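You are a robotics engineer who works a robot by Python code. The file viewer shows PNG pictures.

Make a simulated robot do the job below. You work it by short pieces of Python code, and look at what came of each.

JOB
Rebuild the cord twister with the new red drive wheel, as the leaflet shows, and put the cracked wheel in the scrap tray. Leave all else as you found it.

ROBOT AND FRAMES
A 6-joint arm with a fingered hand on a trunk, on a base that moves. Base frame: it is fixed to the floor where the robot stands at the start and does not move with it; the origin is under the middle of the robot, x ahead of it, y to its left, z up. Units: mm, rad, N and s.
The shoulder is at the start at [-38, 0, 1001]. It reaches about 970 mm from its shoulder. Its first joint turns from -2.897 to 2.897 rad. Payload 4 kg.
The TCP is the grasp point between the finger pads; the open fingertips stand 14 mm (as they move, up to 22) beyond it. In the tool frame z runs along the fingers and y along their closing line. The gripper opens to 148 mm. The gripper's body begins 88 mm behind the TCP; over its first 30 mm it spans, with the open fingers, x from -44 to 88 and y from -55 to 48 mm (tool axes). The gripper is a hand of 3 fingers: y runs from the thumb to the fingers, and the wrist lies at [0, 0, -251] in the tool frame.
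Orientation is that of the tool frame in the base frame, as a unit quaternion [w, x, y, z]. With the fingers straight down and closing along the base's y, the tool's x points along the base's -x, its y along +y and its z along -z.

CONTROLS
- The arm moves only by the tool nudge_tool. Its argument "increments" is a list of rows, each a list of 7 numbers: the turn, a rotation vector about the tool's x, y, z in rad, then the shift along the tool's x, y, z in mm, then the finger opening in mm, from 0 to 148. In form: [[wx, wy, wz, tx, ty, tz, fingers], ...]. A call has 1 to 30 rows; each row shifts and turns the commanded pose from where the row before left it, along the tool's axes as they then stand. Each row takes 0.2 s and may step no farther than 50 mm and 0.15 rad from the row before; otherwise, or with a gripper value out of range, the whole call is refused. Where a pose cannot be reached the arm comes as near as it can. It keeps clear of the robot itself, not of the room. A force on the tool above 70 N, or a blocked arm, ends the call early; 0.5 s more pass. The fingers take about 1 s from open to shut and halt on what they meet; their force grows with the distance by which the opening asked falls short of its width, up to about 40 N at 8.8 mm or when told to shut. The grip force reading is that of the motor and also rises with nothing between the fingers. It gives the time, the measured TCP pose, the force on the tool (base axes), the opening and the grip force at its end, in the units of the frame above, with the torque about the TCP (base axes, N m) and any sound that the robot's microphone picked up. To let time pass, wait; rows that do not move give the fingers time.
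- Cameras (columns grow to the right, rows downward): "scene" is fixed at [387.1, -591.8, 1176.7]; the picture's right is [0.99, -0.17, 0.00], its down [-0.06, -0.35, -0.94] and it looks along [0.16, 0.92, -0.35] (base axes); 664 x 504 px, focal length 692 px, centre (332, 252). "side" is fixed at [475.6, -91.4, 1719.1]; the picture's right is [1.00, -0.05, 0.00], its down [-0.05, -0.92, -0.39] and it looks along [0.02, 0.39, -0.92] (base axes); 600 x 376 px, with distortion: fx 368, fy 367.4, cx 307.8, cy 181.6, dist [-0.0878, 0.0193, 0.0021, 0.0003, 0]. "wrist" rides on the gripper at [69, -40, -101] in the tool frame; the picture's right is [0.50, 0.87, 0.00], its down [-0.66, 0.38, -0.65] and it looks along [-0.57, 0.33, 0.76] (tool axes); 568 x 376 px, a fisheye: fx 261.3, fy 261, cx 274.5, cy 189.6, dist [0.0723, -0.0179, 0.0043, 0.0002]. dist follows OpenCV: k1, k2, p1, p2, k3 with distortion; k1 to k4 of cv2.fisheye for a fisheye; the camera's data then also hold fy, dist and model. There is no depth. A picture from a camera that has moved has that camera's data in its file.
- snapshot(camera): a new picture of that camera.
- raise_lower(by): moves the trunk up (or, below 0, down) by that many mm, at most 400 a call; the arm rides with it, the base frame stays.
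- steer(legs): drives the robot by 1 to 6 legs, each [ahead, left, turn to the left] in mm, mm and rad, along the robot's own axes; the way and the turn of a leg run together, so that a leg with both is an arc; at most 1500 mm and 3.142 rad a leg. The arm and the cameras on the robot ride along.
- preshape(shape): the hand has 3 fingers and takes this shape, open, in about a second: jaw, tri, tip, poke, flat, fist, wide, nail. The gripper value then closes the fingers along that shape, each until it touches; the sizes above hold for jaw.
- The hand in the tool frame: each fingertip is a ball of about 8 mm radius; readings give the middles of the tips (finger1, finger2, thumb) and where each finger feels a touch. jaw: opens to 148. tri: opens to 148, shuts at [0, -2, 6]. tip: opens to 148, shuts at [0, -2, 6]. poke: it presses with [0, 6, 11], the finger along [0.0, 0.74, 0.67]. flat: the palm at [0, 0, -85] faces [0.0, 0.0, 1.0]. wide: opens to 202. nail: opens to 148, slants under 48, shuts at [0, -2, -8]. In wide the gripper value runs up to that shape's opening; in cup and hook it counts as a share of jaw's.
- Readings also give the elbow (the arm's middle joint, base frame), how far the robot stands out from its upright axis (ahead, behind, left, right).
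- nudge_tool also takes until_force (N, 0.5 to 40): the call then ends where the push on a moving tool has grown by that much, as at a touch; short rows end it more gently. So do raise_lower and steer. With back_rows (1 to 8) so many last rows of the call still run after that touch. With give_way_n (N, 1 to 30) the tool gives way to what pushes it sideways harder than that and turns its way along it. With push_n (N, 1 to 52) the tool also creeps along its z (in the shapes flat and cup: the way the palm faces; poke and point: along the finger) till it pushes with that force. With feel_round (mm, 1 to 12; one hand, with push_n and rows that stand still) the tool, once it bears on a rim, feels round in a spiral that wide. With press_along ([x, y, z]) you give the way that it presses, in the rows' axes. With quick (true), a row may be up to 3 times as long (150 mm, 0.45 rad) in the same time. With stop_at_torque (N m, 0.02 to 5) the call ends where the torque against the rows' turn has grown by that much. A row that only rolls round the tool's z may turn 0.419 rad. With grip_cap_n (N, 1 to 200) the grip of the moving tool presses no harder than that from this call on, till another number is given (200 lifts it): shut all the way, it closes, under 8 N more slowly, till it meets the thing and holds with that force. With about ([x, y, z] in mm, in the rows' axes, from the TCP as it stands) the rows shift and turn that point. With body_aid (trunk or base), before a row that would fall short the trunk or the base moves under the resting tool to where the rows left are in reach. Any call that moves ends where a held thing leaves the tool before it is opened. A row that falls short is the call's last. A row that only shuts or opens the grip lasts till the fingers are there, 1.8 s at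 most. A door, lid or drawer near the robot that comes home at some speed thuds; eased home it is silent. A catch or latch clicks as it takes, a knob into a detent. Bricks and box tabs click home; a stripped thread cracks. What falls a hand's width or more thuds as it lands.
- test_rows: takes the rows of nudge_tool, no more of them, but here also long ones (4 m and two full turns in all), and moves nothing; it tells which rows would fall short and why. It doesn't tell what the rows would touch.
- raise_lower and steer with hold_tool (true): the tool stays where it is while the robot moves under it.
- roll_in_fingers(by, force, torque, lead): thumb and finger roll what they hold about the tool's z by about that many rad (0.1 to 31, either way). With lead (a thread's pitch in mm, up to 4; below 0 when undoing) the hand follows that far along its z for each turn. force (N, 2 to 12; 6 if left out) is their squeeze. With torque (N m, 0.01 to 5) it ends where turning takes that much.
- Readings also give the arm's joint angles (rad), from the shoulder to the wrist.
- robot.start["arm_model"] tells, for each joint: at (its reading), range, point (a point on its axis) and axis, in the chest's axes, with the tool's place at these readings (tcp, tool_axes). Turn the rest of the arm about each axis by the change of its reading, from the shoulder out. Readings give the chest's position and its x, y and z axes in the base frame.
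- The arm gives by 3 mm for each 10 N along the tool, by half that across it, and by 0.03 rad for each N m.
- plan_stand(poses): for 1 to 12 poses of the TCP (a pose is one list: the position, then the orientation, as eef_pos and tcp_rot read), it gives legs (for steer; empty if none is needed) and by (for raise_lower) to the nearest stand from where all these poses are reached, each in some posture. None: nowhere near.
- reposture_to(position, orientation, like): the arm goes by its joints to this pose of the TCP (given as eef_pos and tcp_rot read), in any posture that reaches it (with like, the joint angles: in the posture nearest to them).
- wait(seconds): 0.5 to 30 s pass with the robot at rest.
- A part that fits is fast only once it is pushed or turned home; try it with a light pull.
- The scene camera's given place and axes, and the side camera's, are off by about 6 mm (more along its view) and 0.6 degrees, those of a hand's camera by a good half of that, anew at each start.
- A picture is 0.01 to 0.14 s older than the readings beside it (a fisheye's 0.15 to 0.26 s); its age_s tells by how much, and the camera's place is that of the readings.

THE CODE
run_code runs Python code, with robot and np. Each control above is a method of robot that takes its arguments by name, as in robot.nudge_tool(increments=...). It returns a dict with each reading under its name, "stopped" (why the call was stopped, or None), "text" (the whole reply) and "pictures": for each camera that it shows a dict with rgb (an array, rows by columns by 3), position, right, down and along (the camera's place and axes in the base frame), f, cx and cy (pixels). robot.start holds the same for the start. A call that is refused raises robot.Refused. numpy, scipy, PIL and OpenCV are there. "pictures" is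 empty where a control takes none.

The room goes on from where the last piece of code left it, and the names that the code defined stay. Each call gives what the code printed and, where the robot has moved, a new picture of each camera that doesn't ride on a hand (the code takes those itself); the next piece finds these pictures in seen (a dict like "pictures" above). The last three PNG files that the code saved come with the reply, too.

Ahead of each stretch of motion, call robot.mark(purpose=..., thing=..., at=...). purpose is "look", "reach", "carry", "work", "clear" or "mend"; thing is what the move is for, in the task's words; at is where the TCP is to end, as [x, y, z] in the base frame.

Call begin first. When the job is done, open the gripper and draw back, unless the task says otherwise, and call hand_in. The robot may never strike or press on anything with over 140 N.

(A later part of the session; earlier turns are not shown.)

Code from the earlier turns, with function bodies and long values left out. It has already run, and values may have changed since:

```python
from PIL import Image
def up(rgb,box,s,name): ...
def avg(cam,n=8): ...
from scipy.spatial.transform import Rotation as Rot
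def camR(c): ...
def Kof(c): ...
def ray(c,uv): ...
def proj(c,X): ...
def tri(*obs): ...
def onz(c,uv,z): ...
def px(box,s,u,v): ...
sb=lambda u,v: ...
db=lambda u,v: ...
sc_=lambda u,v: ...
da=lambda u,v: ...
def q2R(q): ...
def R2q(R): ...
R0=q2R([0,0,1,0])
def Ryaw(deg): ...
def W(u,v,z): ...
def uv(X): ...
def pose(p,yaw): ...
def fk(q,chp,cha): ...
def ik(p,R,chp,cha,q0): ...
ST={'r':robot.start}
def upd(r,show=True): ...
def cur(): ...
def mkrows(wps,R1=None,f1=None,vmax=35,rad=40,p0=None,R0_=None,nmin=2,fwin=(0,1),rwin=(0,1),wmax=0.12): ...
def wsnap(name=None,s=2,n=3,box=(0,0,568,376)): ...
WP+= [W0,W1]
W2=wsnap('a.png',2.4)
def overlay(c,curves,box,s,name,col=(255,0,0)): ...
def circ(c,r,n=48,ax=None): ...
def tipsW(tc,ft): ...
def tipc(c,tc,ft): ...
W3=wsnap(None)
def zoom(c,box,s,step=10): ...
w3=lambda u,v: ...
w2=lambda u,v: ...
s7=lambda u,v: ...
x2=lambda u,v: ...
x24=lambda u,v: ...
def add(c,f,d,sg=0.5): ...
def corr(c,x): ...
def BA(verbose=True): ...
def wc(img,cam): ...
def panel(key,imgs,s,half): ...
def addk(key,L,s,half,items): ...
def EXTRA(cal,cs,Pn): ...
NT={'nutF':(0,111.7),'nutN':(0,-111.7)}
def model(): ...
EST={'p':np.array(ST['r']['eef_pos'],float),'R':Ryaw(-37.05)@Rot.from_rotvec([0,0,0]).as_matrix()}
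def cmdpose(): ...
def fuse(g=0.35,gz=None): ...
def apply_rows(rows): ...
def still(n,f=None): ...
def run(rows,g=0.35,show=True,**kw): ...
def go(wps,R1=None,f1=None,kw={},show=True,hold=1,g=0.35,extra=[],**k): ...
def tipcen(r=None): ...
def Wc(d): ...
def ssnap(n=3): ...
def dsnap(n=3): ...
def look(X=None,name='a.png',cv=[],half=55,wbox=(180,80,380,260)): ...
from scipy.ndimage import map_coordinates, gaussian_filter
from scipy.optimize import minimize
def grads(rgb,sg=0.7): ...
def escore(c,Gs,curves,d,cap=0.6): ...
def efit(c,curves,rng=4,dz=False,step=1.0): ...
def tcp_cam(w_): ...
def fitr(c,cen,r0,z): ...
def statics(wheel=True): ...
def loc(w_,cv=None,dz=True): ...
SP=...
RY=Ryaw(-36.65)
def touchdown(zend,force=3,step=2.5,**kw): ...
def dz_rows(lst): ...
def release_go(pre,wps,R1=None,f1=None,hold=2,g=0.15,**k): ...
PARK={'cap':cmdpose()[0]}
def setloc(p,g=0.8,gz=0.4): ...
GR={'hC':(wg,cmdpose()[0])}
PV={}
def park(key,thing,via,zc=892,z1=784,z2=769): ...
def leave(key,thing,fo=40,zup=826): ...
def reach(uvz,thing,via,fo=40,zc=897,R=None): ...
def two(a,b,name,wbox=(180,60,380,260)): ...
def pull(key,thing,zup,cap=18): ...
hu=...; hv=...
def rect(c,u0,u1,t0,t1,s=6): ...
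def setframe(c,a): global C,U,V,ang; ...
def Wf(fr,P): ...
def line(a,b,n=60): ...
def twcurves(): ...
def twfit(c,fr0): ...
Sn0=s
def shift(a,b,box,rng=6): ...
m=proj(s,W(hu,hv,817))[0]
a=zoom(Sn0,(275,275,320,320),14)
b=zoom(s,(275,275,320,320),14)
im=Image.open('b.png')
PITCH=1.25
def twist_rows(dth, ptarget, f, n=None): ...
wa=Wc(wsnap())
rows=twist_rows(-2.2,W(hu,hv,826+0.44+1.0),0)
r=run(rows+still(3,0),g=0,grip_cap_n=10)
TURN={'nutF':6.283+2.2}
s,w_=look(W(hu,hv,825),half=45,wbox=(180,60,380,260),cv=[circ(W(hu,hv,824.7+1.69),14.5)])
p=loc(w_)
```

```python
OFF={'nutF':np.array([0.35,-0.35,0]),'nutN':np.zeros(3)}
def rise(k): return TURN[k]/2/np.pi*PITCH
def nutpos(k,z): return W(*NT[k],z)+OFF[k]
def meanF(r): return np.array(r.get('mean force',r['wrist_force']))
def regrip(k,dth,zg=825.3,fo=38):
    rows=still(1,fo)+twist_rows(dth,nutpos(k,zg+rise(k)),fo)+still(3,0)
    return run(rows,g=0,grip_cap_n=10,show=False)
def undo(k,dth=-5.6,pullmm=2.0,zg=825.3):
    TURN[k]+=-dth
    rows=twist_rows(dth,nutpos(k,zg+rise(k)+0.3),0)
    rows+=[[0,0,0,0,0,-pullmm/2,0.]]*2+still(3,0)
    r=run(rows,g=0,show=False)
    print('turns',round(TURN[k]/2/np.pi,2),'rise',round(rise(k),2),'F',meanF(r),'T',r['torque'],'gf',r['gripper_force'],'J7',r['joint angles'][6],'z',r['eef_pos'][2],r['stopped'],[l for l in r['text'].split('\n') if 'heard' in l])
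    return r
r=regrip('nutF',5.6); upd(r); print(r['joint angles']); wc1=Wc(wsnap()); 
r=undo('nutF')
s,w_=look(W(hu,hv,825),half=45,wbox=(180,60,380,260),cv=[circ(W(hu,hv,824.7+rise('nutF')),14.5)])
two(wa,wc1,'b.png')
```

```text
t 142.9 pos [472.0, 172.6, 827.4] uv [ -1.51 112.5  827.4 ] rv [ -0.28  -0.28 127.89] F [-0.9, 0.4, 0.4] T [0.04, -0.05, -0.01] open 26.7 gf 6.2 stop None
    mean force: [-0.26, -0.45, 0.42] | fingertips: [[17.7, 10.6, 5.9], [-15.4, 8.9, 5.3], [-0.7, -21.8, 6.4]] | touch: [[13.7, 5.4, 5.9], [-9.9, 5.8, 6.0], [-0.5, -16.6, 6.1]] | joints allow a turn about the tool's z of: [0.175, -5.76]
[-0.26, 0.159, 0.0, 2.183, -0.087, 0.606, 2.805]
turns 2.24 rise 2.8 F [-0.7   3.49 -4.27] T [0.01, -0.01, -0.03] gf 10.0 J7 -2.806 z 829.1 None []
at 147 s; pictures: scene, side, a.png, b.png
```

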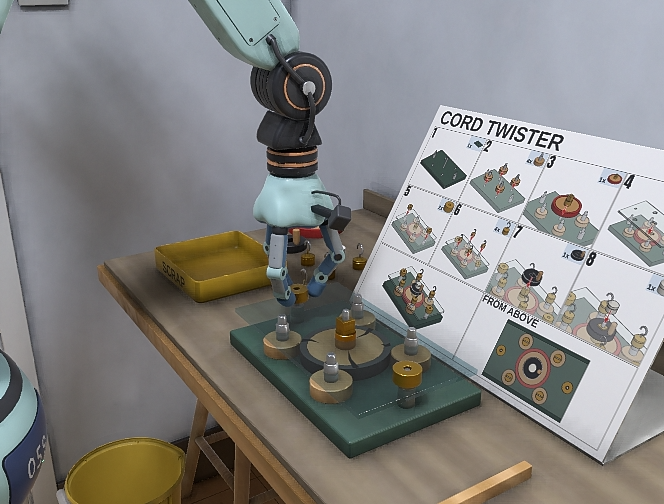

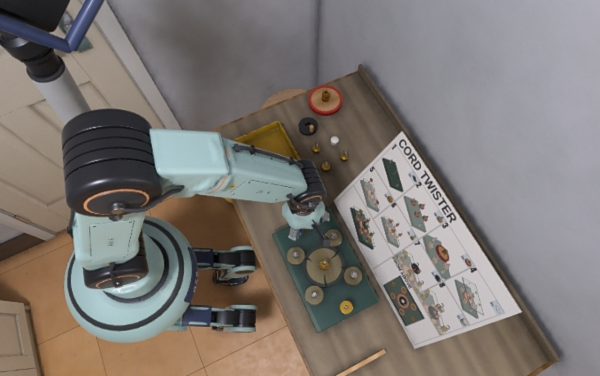

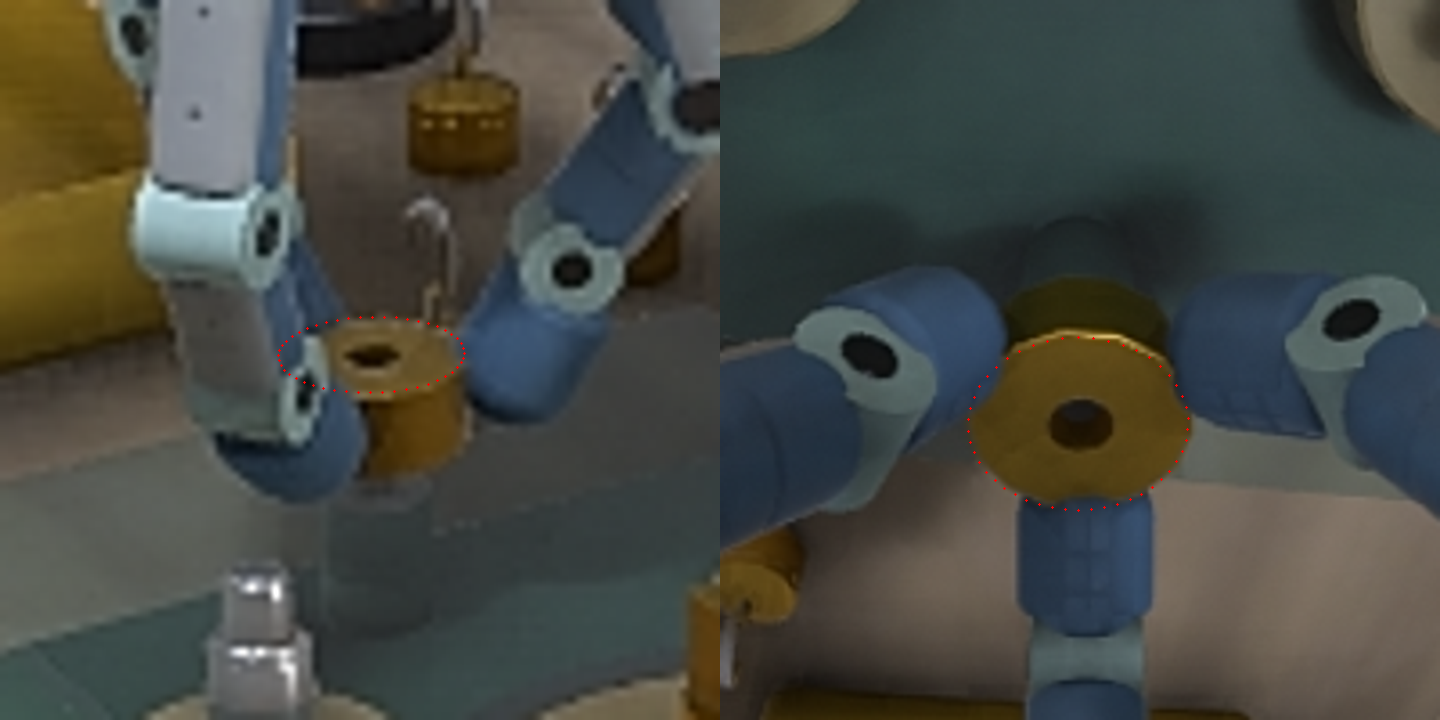

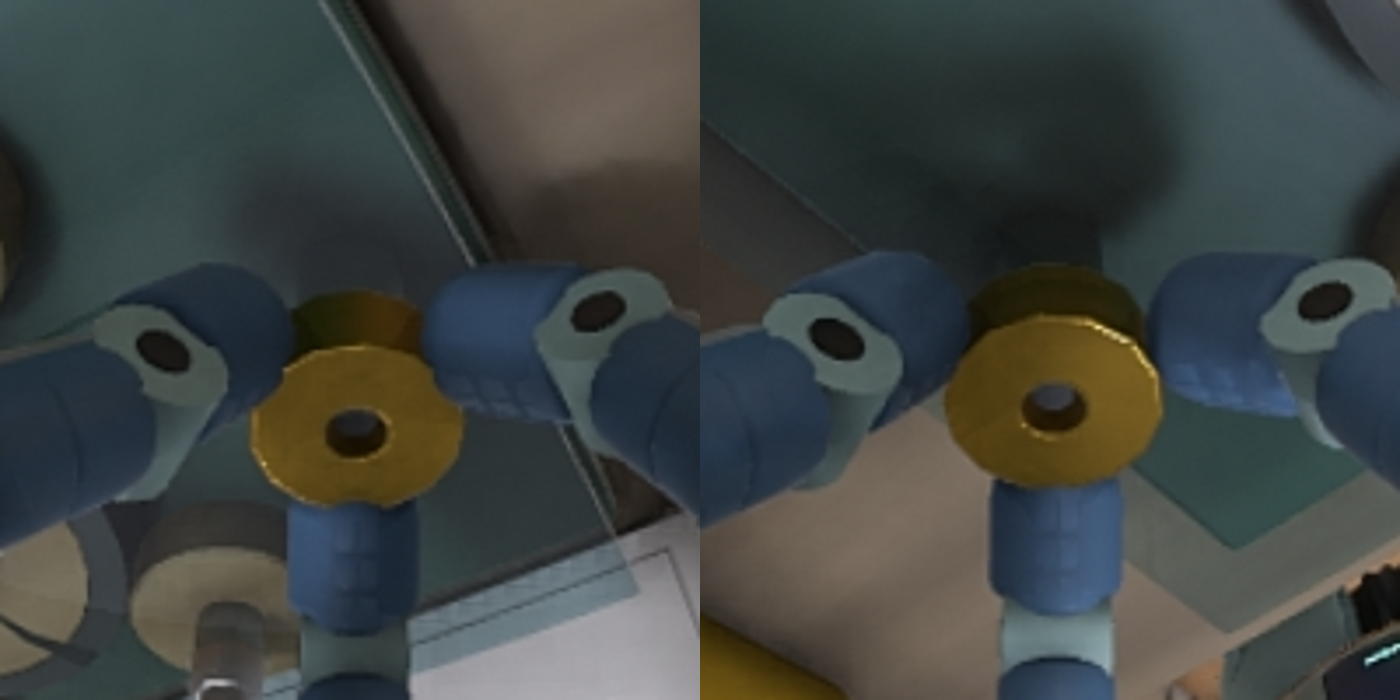

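```python
OFF['nutF']+=np.array([0.9,0.1,0])
for i in range(3):
    regrip('nutF',5.6); r=undo('nutF')
    if r['stopped'] or meanF(r)[2]>-1.8: break
s,w_=look(W(hu,hv,825),half=45,wbox=(180,60,380,260),cv=[circ(W(hu,hv,824.7+rise('nutF')),14.5)])
```

```text
turns 3.13 rise 3.92 F [-2.54  0.29 -5.13] T [-0.02, 0.01, -0.02] gf 9.6 J7 -2.805 z 829.4 None []
turns 4.02 rise 5.03 F [-0.57 -0.73 -4.73] T [0.0, -0.03, -0.02] gf 9.3 J7 -2.801 z 830.3 None []
turns 4.92 rise 6.14 F [ 0.18 -0.11 -0.46] T [0.0, 0.01, 0.0] gf 6.9 J7 -2.803 z 833.9 None []
at 176 s; pictures: scene, side, a.png
```

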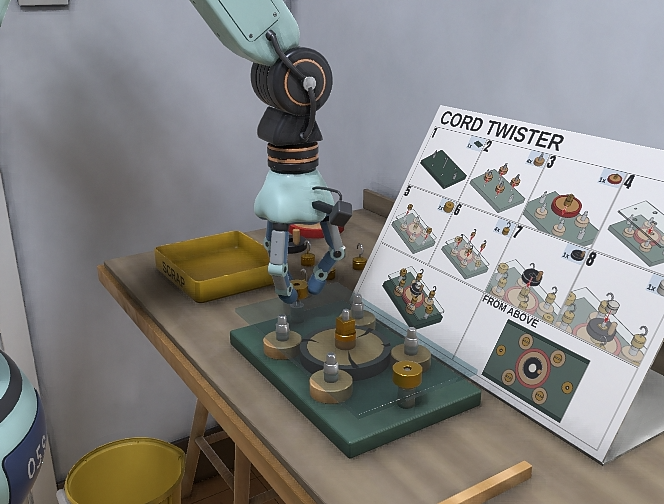

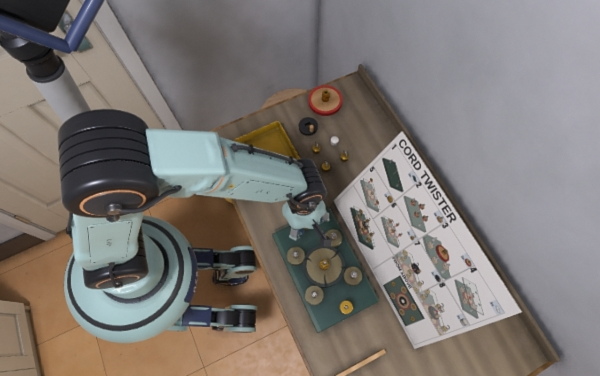

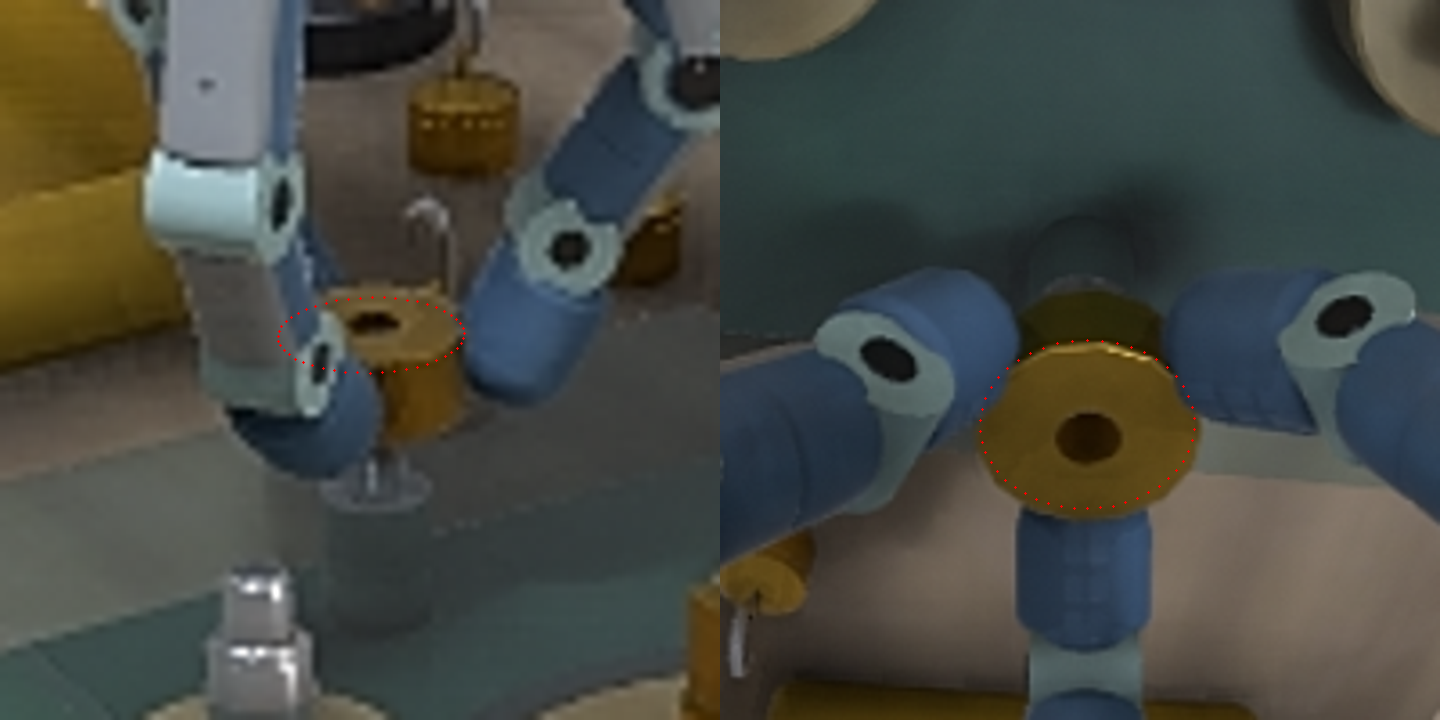

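```python
def yaw_of(R): return np.degrees(np.arctan2(*(R@R0.T)[[1,0],0]))
def rollrows(wps,roll,f1=None,vmax=38,rad=40,rwin=(0.1,0.9),fwin=(0,.6),nmin=2,p0=None,wmax=0.4):
    p,R=cmdpose()
    if p0 is not None: p=p0
    for n in range(nmin,28):
        rows,f=mkrows(wps,None,f1,p0=p,R0_=R,vmax=vmax,rad=rad,fwin=fwin,nmin=n)
        m=len(rows); x=np.clip((np.arange(1,m+1)/m-rwin[0])/(rwin[1]-rwin[0]),0,1); d=np.diff(np.r_[0,x])*roll
        if np.abs(d).max()<=wmax: break
    out=[];RR=R
    for row,a in zip(rows,d):
        out.append([0,0,float(a),*map(float,RR.T@(R@np.array(row[3:6]))),row[6]]); RR=RR@Rot.from_rotvec([0,0,a]).as_matrix()
    return out,f
u,v=SP['nutF']
robot.mark(purpose='carry',thing='brass nut',at=W(u,v,777).tolist())
r=go([nutpos('nutF',848)],None,0,vmax=6,g=0,hold=0,kw=dict(until_force=5,grip_cap_n=12))
if not r['stopped']:
    rows,f=rollrows([nutpos('nutF',856),W(u,v,856),W(u,v,785)],np.radians(yaw_of(EST['R'])+36.65),vmax=25,rad=[8,35],rwin=(0,.7))
    run(rows,g=0); r=touchdown(769); PARK['nutF']=cmdpose()[0]; wd=Wc(wsnap())
    if r['stopped']:
        leave('nutF','brass nut',fo=44); two(wd,PV['nutF'],'b.png')
        hu,hv=NT['nutN']; TURN['nutN']=0
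        rr=ST['r']; q,e=ik(W(hu,hv,825),RY,rr['chest position'],rr['chest axes'],rr['joint angles']); print(q)
        robot.mark(purpose='reach',thing='brass nut',at=W(hu,hv,825.3).tolist())
        rows,f=rollrows([W(u,v,880),W(hu,hv,880),W(hu,hv,825.3)],2.78-q[6],42,vmax=36,rad=[35,25],rwin=(.1,.85))
        run(rows+still(2,f),g=0); print(ST['r']['joint angles'])
        s,w_=look(W(hu,hv,825),half=45,wbox=(180,60,380,260),cv=[circ(W(hu,hv,824.7),14.5)]); p=loc(w_)
```

```text
t 177.5 pos [472.4, 171.1, 847.4] uv [ -1.72 110.97 847.4 ] rv [ 0.   -0.38 88.87] F [-0.3, 0.6, -0.6] T [0.02, -0.01, 0.03] open 22.9 gf 11.5 stop None
    fingertips: [[17.2, 10.3, 5.6], [-18.1, 9.9, 5.9], [-0.6, -19.0, 6.3]] | touch: [[12.4, 5.9, 5.9], [-12.3, 9.0, 5.5], [0.7, -14.0, 6.3]] | joints allow a turn about the tool's z of: [5.76, -0.175]
    read-cmd [-2.55 -1.09 -0.6 ] rows 4
Traceback (most recent call last):
  File "code43", line 19, in <module>
    run(rows,g=0); r=touchdown(769); PARK['nutF']=cmdpose()[0]; wd=Wc(wsnap())
    ~~~^^^^^^^^^^
  File "code18", line 13, in run
    r=robot.nudge_tool(increments=rows,**kw); CMD['f']=rows[-1][6]; apply_rows(rows); upd(r,show)
Refused: row 1 steps farther than a row can; nothing moved
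at 178 s; pictures: scene, side
```

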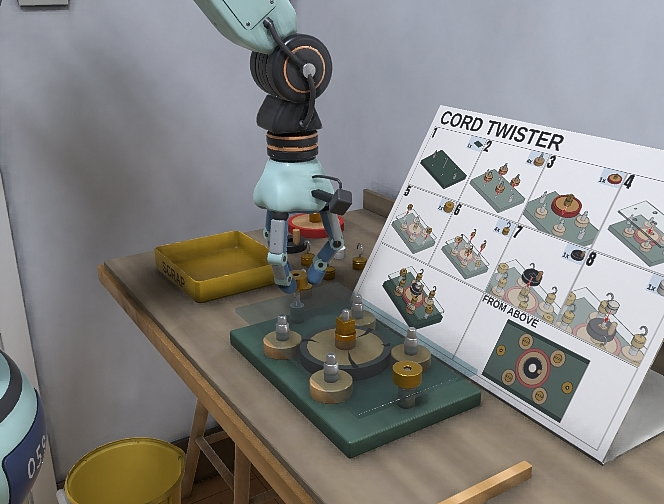

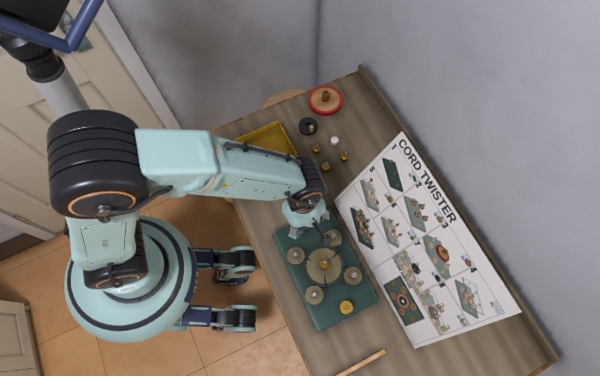

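```python
rows,f=rollrows([nutpos('nutF',856),W(u,v,856),W(u,v,785)],np.radians(yaw_of(EST['R'])+36.65),vmax=25,rad=[8,35],rwin=(0,.87),wmax=0.148)
run(rows,g=0); r=touchdown(769); PARK['nutF']=cmdpose()[0]; wd=Wc(wsnap())
if r['stopped']:
    leave('nutF','brass nut',fo=44); two(wd,PV['nutF'],'b.png')
    hu,hv=NT['nutN']; TURN['nutN']=0
    robot.mark(purpose='reach',thing='brass nut',at=W(hu,hv,825.3).tolist())
    rows,f=rollrows([W(u,v,880),W(hu,hv,880),W(hu,hv,825.3)],2.6,42,vmax=36,rad=[35,25],rwin=(0,.95),wmax=0.148)
    run(rows+still(2,f),g=0); print(ST['r']['joint angles'])
    s,w_=look(W(hu,hv,825),half=45,wbox=(180,60,380,260),cv=[circ(W(hu,hv,824.7),14.5)]); p=loc(w_)
```

```text
t 181.4 pos [445.9, 260.7, 783.8] uv [  8.44 203.85 783.8 ] rv [  0.12  -0.23 -36.47] F [-0.6, 0.3, -0.8] T [-0.01, -0.04, 0.0] open 24.0 gf 12.0 stop None
    fingertips: [[17.2, 10.3, 5.6], [-17.1, 10.3, 6.4], [-0.6, -19.0, 6.3]] | touch: [[12.6, 7.0, 5.5], [-13.9, 7.7, 6.1], [1.6, -13.3, 6.3]] | joints allow a turn about the tool's z of: [3.316, -2.618]
    read-cmd [-1.76  0.18 -1.2 ] rows 18
t 183.0 pos [446.4, 259.8, 777.5] uv [  8.56 202.83 777.5 ] rv [  0.12  -0.23 -36.47] F [0.3, -0.2, 0.8] T [-0.04, 0.05, -0.01] open 23.7 gf 12.0 stop stopped in row 5: the force on the tool changed by as much as was asked; the commanded pose now lies on the row's line, as far along as the tool got
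    fingertips: [[17.2, 10.3, 5.6], [-17.1, 10.3, 6.4], [-0.6, -19.0, 6.3]] | touch: [[13.0, 7.2, 5.5], [-13.9, 7.7, 6.4], [1.6, -15.0, 6.9]] | joints allow a turn about the tool's z of: [3.316, -2.618] | stopped in row 5: the force on the tool changed by as much as was asked; the commanded pose now lies on the row's line, as far along as the tool got
t 185.2 pos [446.4, 260.8, 825.3] uv [  8.94 203.75 825.3 ] rv [  0.12  -0.23 -36.47] F [-0.6, -0.9, -0.5] T [0.01, -0.01, 0.0] open 44.2 gf 0.0 stop None
    fingertips: [[26.3, 15.2, 5.3], [-25.4, 15.2, 6.7], [0.4, -29.5, 6.1]] | joints allow a turn about the tool's z of: [3.316, -2.618]
    read-cmd [-1.26  0.28 -0.7 ] rows 7
t 189.5 pos [560.7, -31.7, 825.1] uv [   1.4 -110.2  825.1] rv [  0.17  -0.35 174.61] F [0.7, 0.2, 3.3] T [-0.04, 0.01, -0.01] open 43.0 gf 0.1 stop None
    mean force: [0.2, 0.38, 3.16] | fingertips: [[25.3, 15.6, 6.2], [-24.6, 13.1, 4.6], [0.3, -28.4, 6.0]] | touch: [[24.9, 13.0, 14.9], [-24.0, 13.4, 15.5], [0.1, -31.1, 15.9]] | joints allow a turn about the tool's z of: [1.571, -4.363]
    read-cmd [ 0.71  1.92 -0.2 ] rows 21
[0.241, 0.337, 0.0, 1.873, 0.075, 0.742, 1.375]
   loc [  -0.38 -109.09  823.6 ] score 0.65 read [   1.4 -110.2  825.1] cam [  -0.29 -109.51  823.89] cmd [   0.  -111.7  825.3]
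at 190 s; pictures: scene, side, b.png, a.png
```

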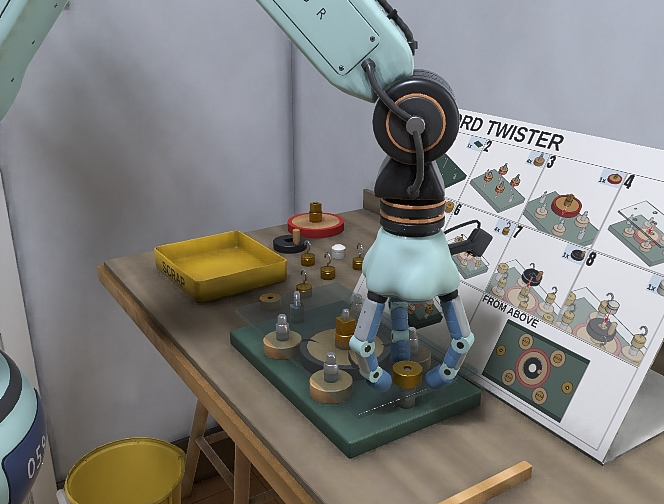

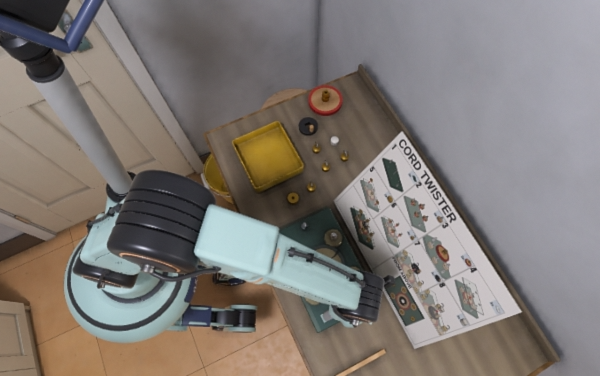

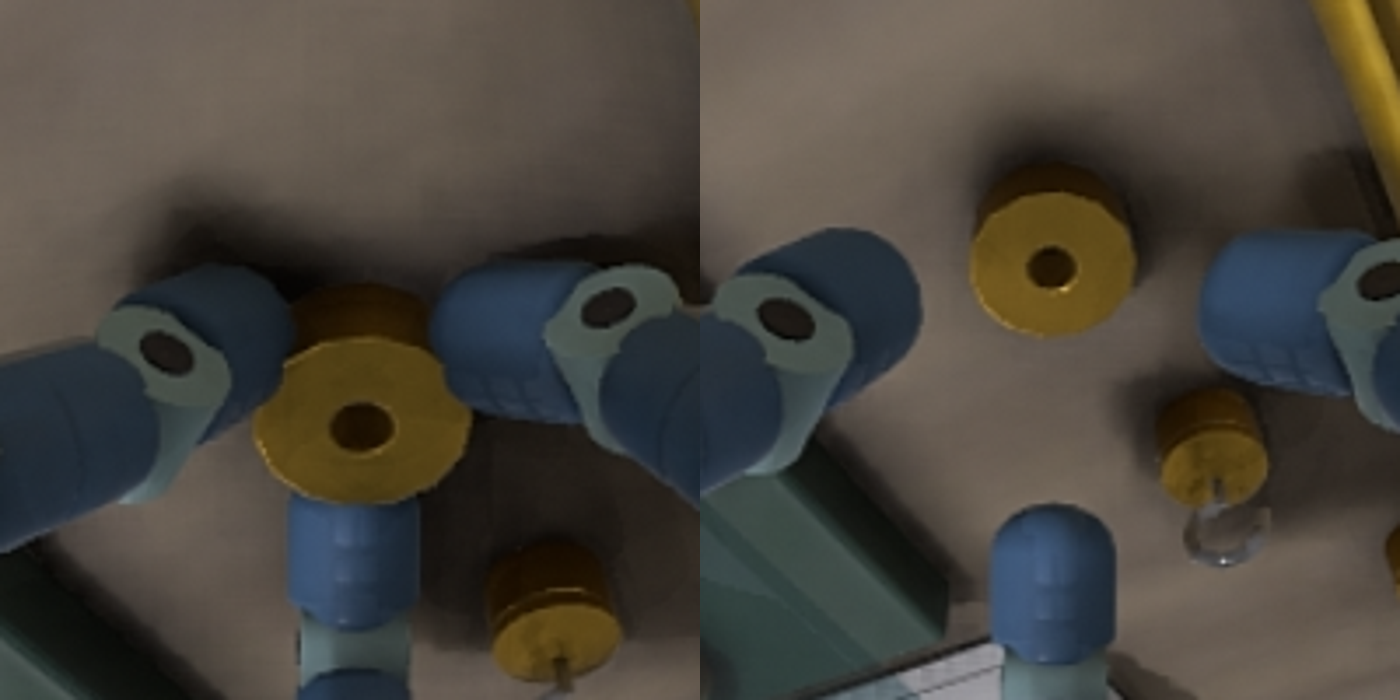

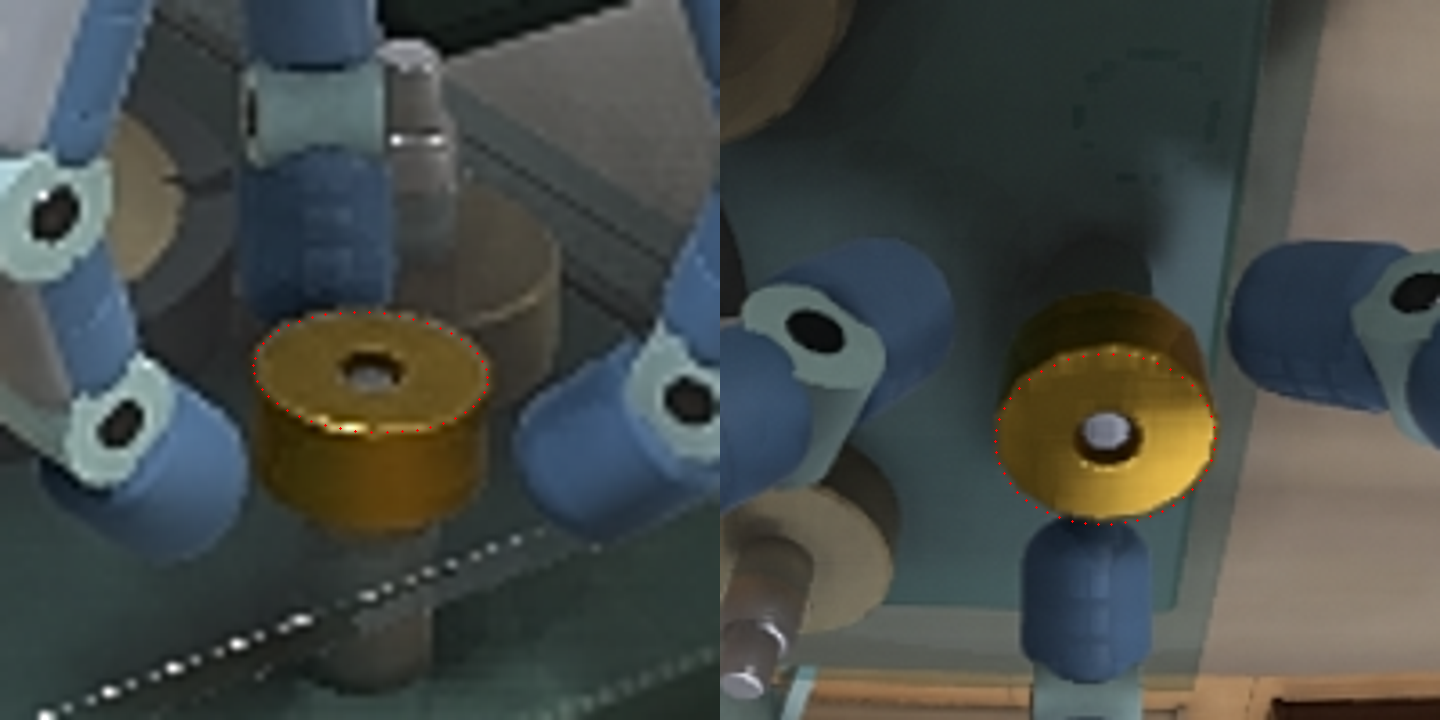

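```python
EST['p']=W(0.1,-109.4,823.4); EST['R']=Rot.from_rotvec(np.radians([0.08,-0.15,0])).as_matrix()@EST['R']
go([nutpos('nutN',825.3)],None,38,hold=0,extra=still(3,0),g=0,kw=dict(grip_cap_n=10)); print(tipcen())
wa=Wc(wsnap()); loc(wa)
robot.mark(purpose='work',thing='brass nut',at=W(hu,hv,833).tolist())
TURN['nutN']+=4.15
r=run(twist_rows(-4.15,nutpos('nutN',825.3+rise('nutN')+0.3),0)+still(2,0),g=0,stop_at_torque=0.6); print(r['joint angles'])
s,w_=look(W(hu,hv,825),half=45,wbox=(180,60,380,260),cv=[circ(W(hu,hv,824.7+rise('nutN')),14.5)]); p=loc(w_)
two(wa,w_,'b.png')
```

```text
t 190.5 pos [560.4, -33.4, 825.7] uv [   0.47 -111.65  825.7 ] rv [  0.    -0.35 174.73] F [-0.1, -1.0, 0.0] T [0.03, 0.02, -0.02] open 38.8 gf 0.0 stop stopped in row 2: the held thing left the tool; the commanded pose is now the measured one
    fingertips: [[23.7, 13.1, 6.2], [-24.9, 14.2, 6.4], [0.5, -28.1, 5.7]] | joints allow a turn about the tool's z of: [1.571, -4.363] | stopped in row 2: the held thing left the tool; the commanded pose is now the measured one
    read-cmd [0.41 0.22 0.4 ] rows 5
(array([-0.91, -0.17, 27.96]), array([  -0.25, -111.05,  819.6 ]))
   loc [  -0.64 -110.87  823.82] score 0.66 read [   0.47 -111.65  825.7 ] cam [  -1.   -112.36  824.24] cmd [   0.23 -111.68  825.7 ]
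t 193.6 pos [559.8, -34.7, 825.6] uv [  -0.59 -112.62  825.6 ] rv [ 0.12 -0.36 52.21] F [0.5, 2.7, 0.1] T [-0.01, 0.0, -0.02] open 23.1 gf 7.6 stop None
    mean force: [0.17, 0.67, 0.67] | fingertips: [[17.0, 10.0, 6.2], [-17.1, 9.8, 5.7], [0.1, -20.9, 6.4]] | touch: [[13.6, 6.5, 5.9], [-12.8, 6.3, 6.5], [0.2, -13.9, 6.0]] | joints allow a turn about the tool's z of: [5.76, -0.175]
    read-cmd [-0.19 -1.08 -0.83] rows 13
[0.244, 0.335, 0.0, 1.869, 0.077, 0.744, -2.779]
   loc [   1.24 -109.87  824.88] score 0.57 read [  -0.59 -112.62  825.6 ] cam [   0.92 -111.85  825.73] cmd [   0.   -111.7   826.43]
at 194 s; pictures: scene, side, a.png, b.png
```

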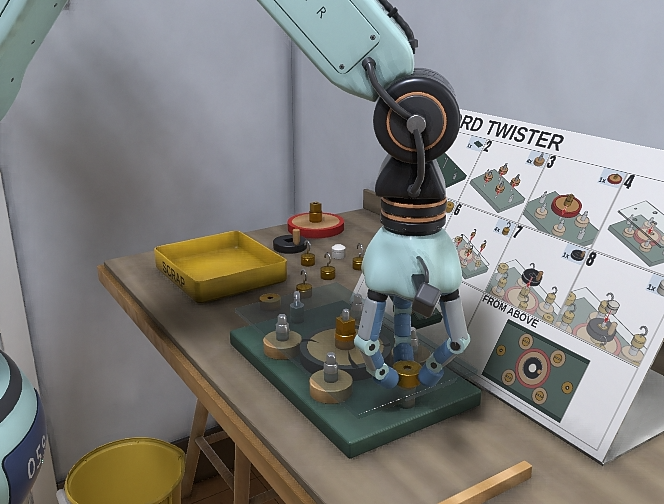

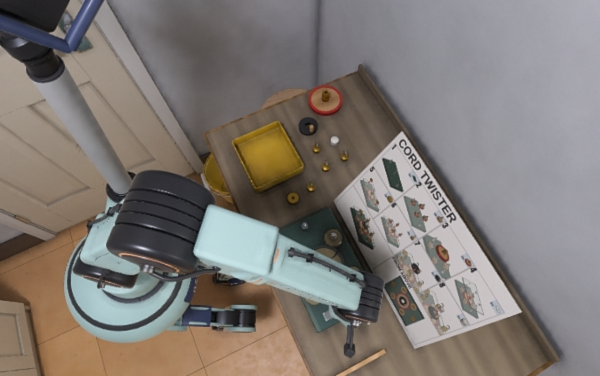

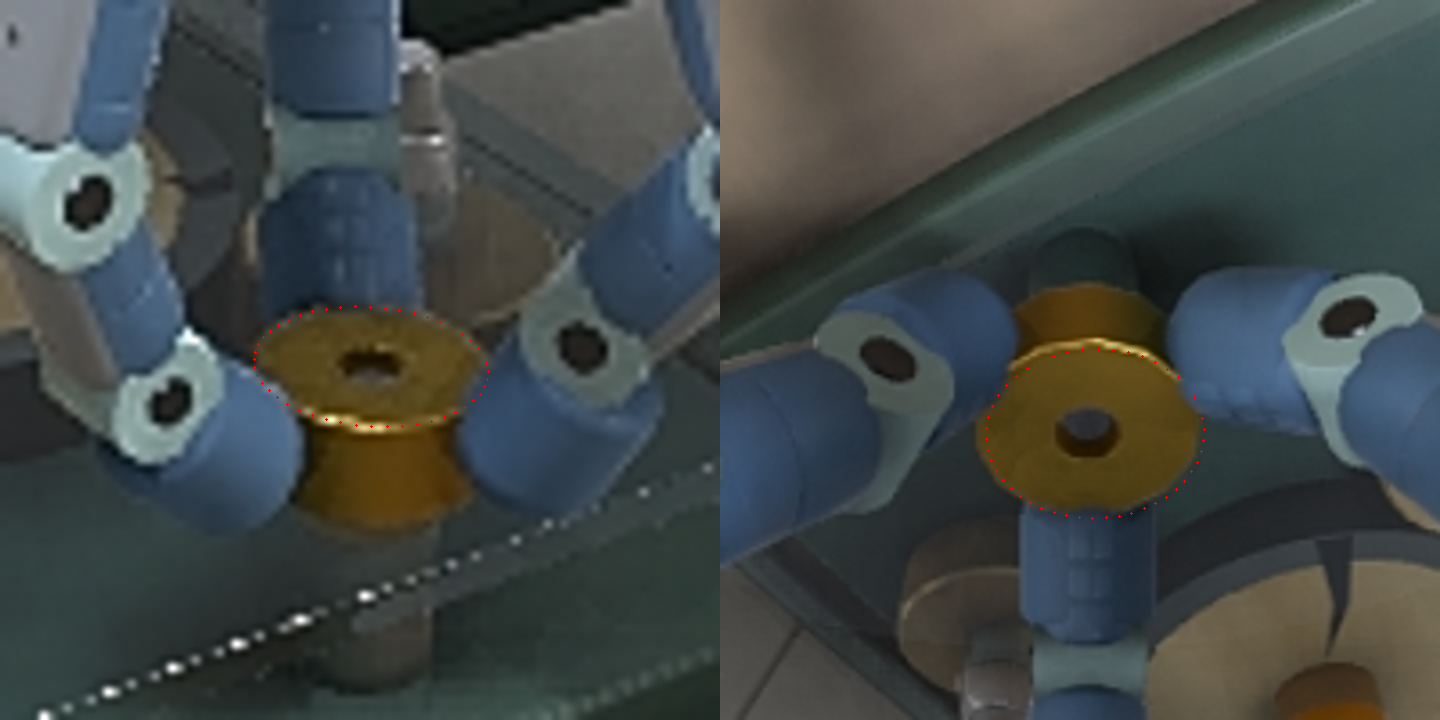

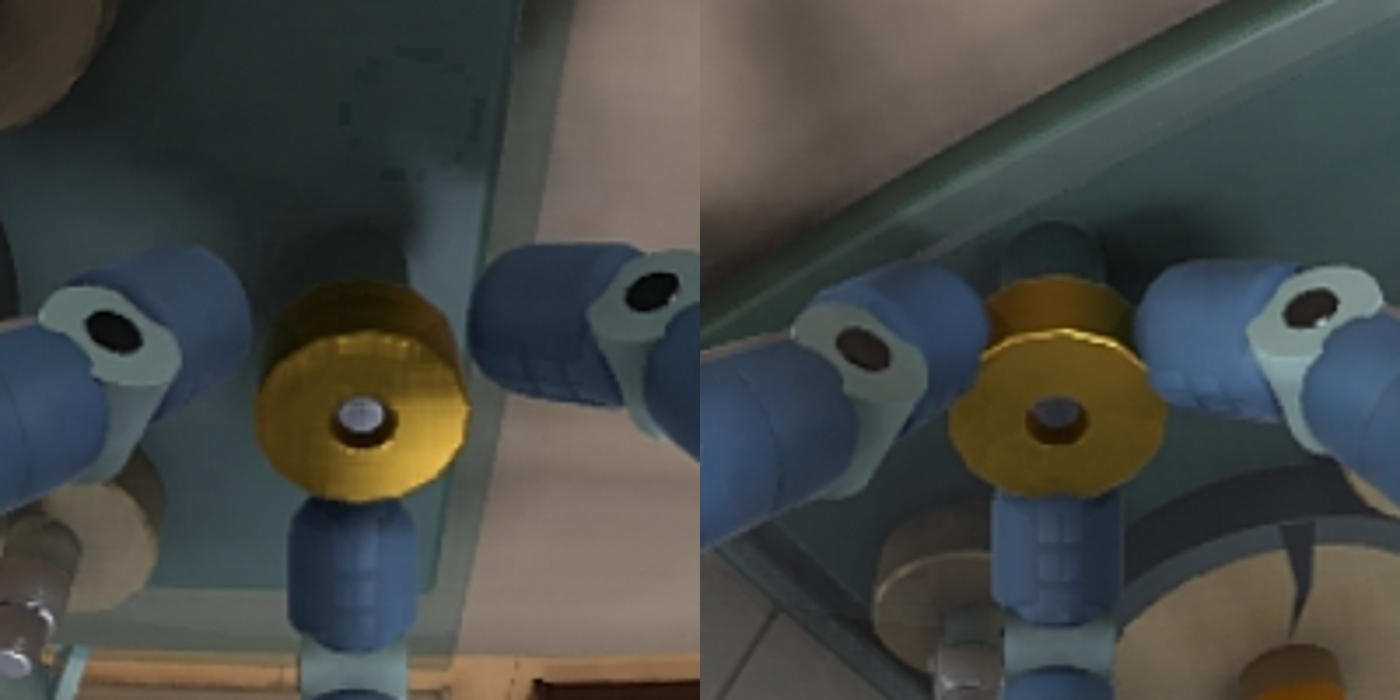

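```python
TURN['nutN']=3.1; OFF['nutN']=np.array([0,0,0.])
def undo(k,dth=-5.6,pullmm=2.0,zg=825.3):
    TURN[k]+=-dth
    rows=twist_rows(dth,nutpos(k,zg+rise(k)+0.3),0)
    if pullmm: rows+=[[0,0,0,0,0,-pullmm/2,0.]]*2+still(3,0)
    r=run(rows,g=0,show=False)
    print('turns',round(TURN[k]/2/np.pi,2),'rise',round(rise(k),2),'F',meanF(r),'T',r['torque'],'gf',r['gripper_force'],'J7',r['joint angles'][6],'z',r['eef_pos'][2],r['stopped'],[l for l in r['text'].split('\n') if 'heard' in l])
    return r
for i in range(5):
    r=regrip('nutN',5.6,zg=825.8)
    if r['stopped']: upd(r); break
    pl=2.0 if i>=3 else 0
    r=undo('nutN',pullmm=pl,zg=825.8)
    if r['stopped'] or np.linalg.norm(meanF(r)[:2])>8 or (pl and meanF(r)[2]>-1.8): break
s,w_=look(W(hu,hv,825),half=45,wbox=(180,60,380,260),cv=[circ(W(hu,hv,824.7+rise('nutN')),14.5)])
```

```text
turns 1.38 rise 1.73 F [ 0.6 -0.8 -0.4] T [-0.01, -0.02, -0.03] gf 6.9 J7 -2.78 z 827.0 None []
turns 2.28 rise 2.84 F [-0.5  0.3 -0.3] T [0.0, 0.05, -0.03] gf 7.1 J7 -2.784 z 828.6 None []
turns 3.17 rise 3.96 F [ 3.  -1.2  0.1] T [-0.04, 0.0, -0.06] gf 10.0 J7 -2.779 z 829.4 None []
turns 4.06 rise 5.07 F [ 2.69  1.49 -1.16] T [0.03, -0.02, 0.01] gf 9.5 J7 -2.784 z 834.2 None []
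at 229 s; pictures: scene, side, a.png
```

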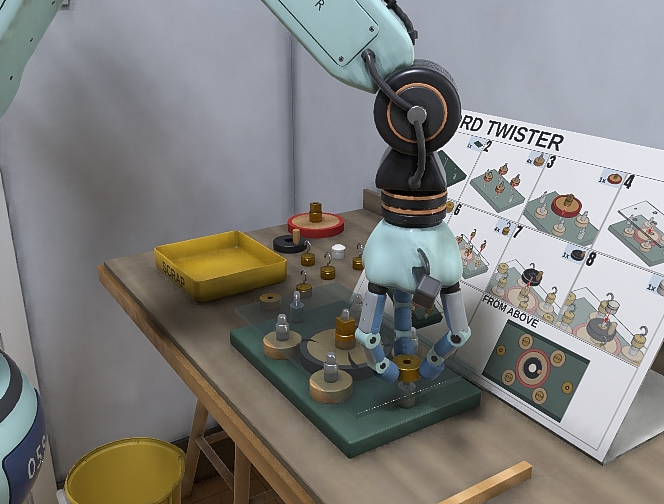

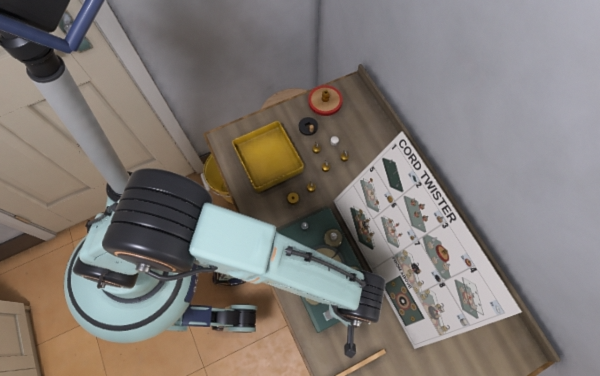

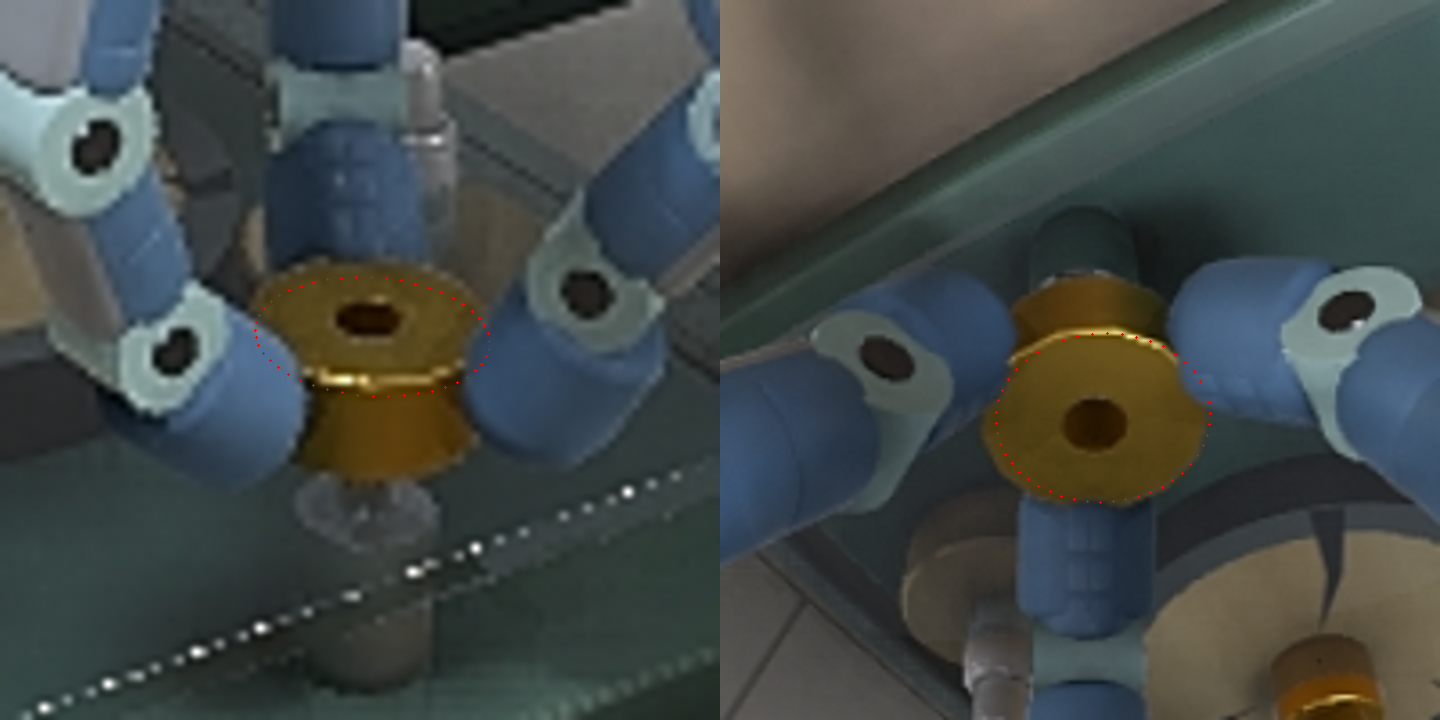

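```python
u,v=SP['nutN']
robot.mark(purpose='carry',thing='brass nut',at=W(u,v,777).tolist())
r=go([nutpos('nutN',848)],None,0,vmax=6,g=0,hold=0,kw=dict(until_force=6,grip_cap_n=12))
if not r['stopped']:
    rows,f=rollrows([nutpos('nutN',878),W(u,v,878),W(u,v,785)],np.radians(yaw_of(EST['R'])+36.65),vmax=38,rad=[25,40],rwin=(0,.87),wmax=0.148)
    run(rows,g=0); r=touchdown(769); PARK['nutN']=cmdpose()[0]; wd=Wc(wsnap())
    if r['stopped']:
        leave('nutN','brass nut',fo=44,zup=850); two(wd,PV['nutN'],'b.png')
a=zoom(W3,(0,100,120,250),5); b=zoom(W2,(0,100,120,250),5); c=zoom(GR['hD'][0],(0,0,300,376),2)
im=Image.new('RGB',(1800,752)); im.paste(a,(0,0)); im.paste(b,(600,0)); im.paste(c,(1200,0)); im.save('a.png')
```

```text
t 230.5 pos [560.2, -34.8, 849.0] uv [  -0.26 -112.87  849.  ] rv [ 0.36 -0.24 52.21] F [-0.4, 0.3, -1.0] T [-0.02, -0.02, 0.01] open 22.3 gf 12.0 stop None
    fingertips: [[18.2, 10.5, 6.4], [-15.2, 8.4, 5.2], [0.0, -18.6, 5.8]] | touch: [[14.2, 7.8, 6.0], [-10.2, 8.8, 5.8], [2.0, -14.7, 6.3]] | joints allow a turn about the tool's z of: [5.76, -0.175]
    read-cmd [ 0.21 -1.18  1.  ] rows 4
t 233.6 pos [392.6, 237.6, 785.8] uv [-49.64 203.13 785.8 ] rv [  0.12   0.   -36.58] F [-0.1, -0.5, -1.0] T [-0.02, -0.01, -0.01] open 22.1 gf 12.0 stop None
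    fingertips: [[18.2, 10.5, 6.4], [-15.2, 8.4, 5.2], [0.0, -18.6, 5.8]] | touch: [[12.7, 7.7, 6.7], [-9.3, 8.1, 6.2], [1.8, -14.2, 6.0]] | joints allow a turn about the tool's z of: [3.142, -2.793]
    read-cmd [0.28 0.26 0.8 ] rows 13
t 235.2 pos [391.9, 237.7, 777.6] uv [-50.25 203.49 777.6 ] rv [  0.12   0.   -36.58] F [0.3, -0.1, 0.6] T [-0.02, 0.06, 0.02] open 22.1 gf 12.5 stop stopped in row 6: the force on the tool changed by as much as was asked; the commanded pose now lies on the row's line, as far along as the tool got
    fingertips: [[17.4, 10.9, 5.7], [-16.4, 9.1, 6.3], [0.0, -18.6, 5.8]] | touch: [[12.9, 7.4, 5.8], [-11.5, 6.3, 6.4], [0.7, -13.9, 5.5]] | joints allow a turn about the tool's z of: [3.142, -2.793] | stopped in row 6: the force on the tool changed by as much as was asked; the commanded pose now lies on the row's line, as far along as the tool got
t 237.9 pos [392.0, 240.1, 849.6] uv [-49.23 205.67 849.6 ] rv [  0.12   0.   -36.58] F [1.0, 0.4, -0.3] T [0.0, 0.04, 0.02] open 42.3 gf 0.0 stop None
    fingertips: [[26.0, 15.3, 6.4], [-26.1, 14.7, 6.3], [-0.4, -30.0, 6.0]] | joints allow a turn about the tool's z of: [3.316, -2.618]
    read-cmd [-0.32  2.76 -0.4 ] rows 8
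at 238 s; pictures: scene, side, b.png, a.png
```

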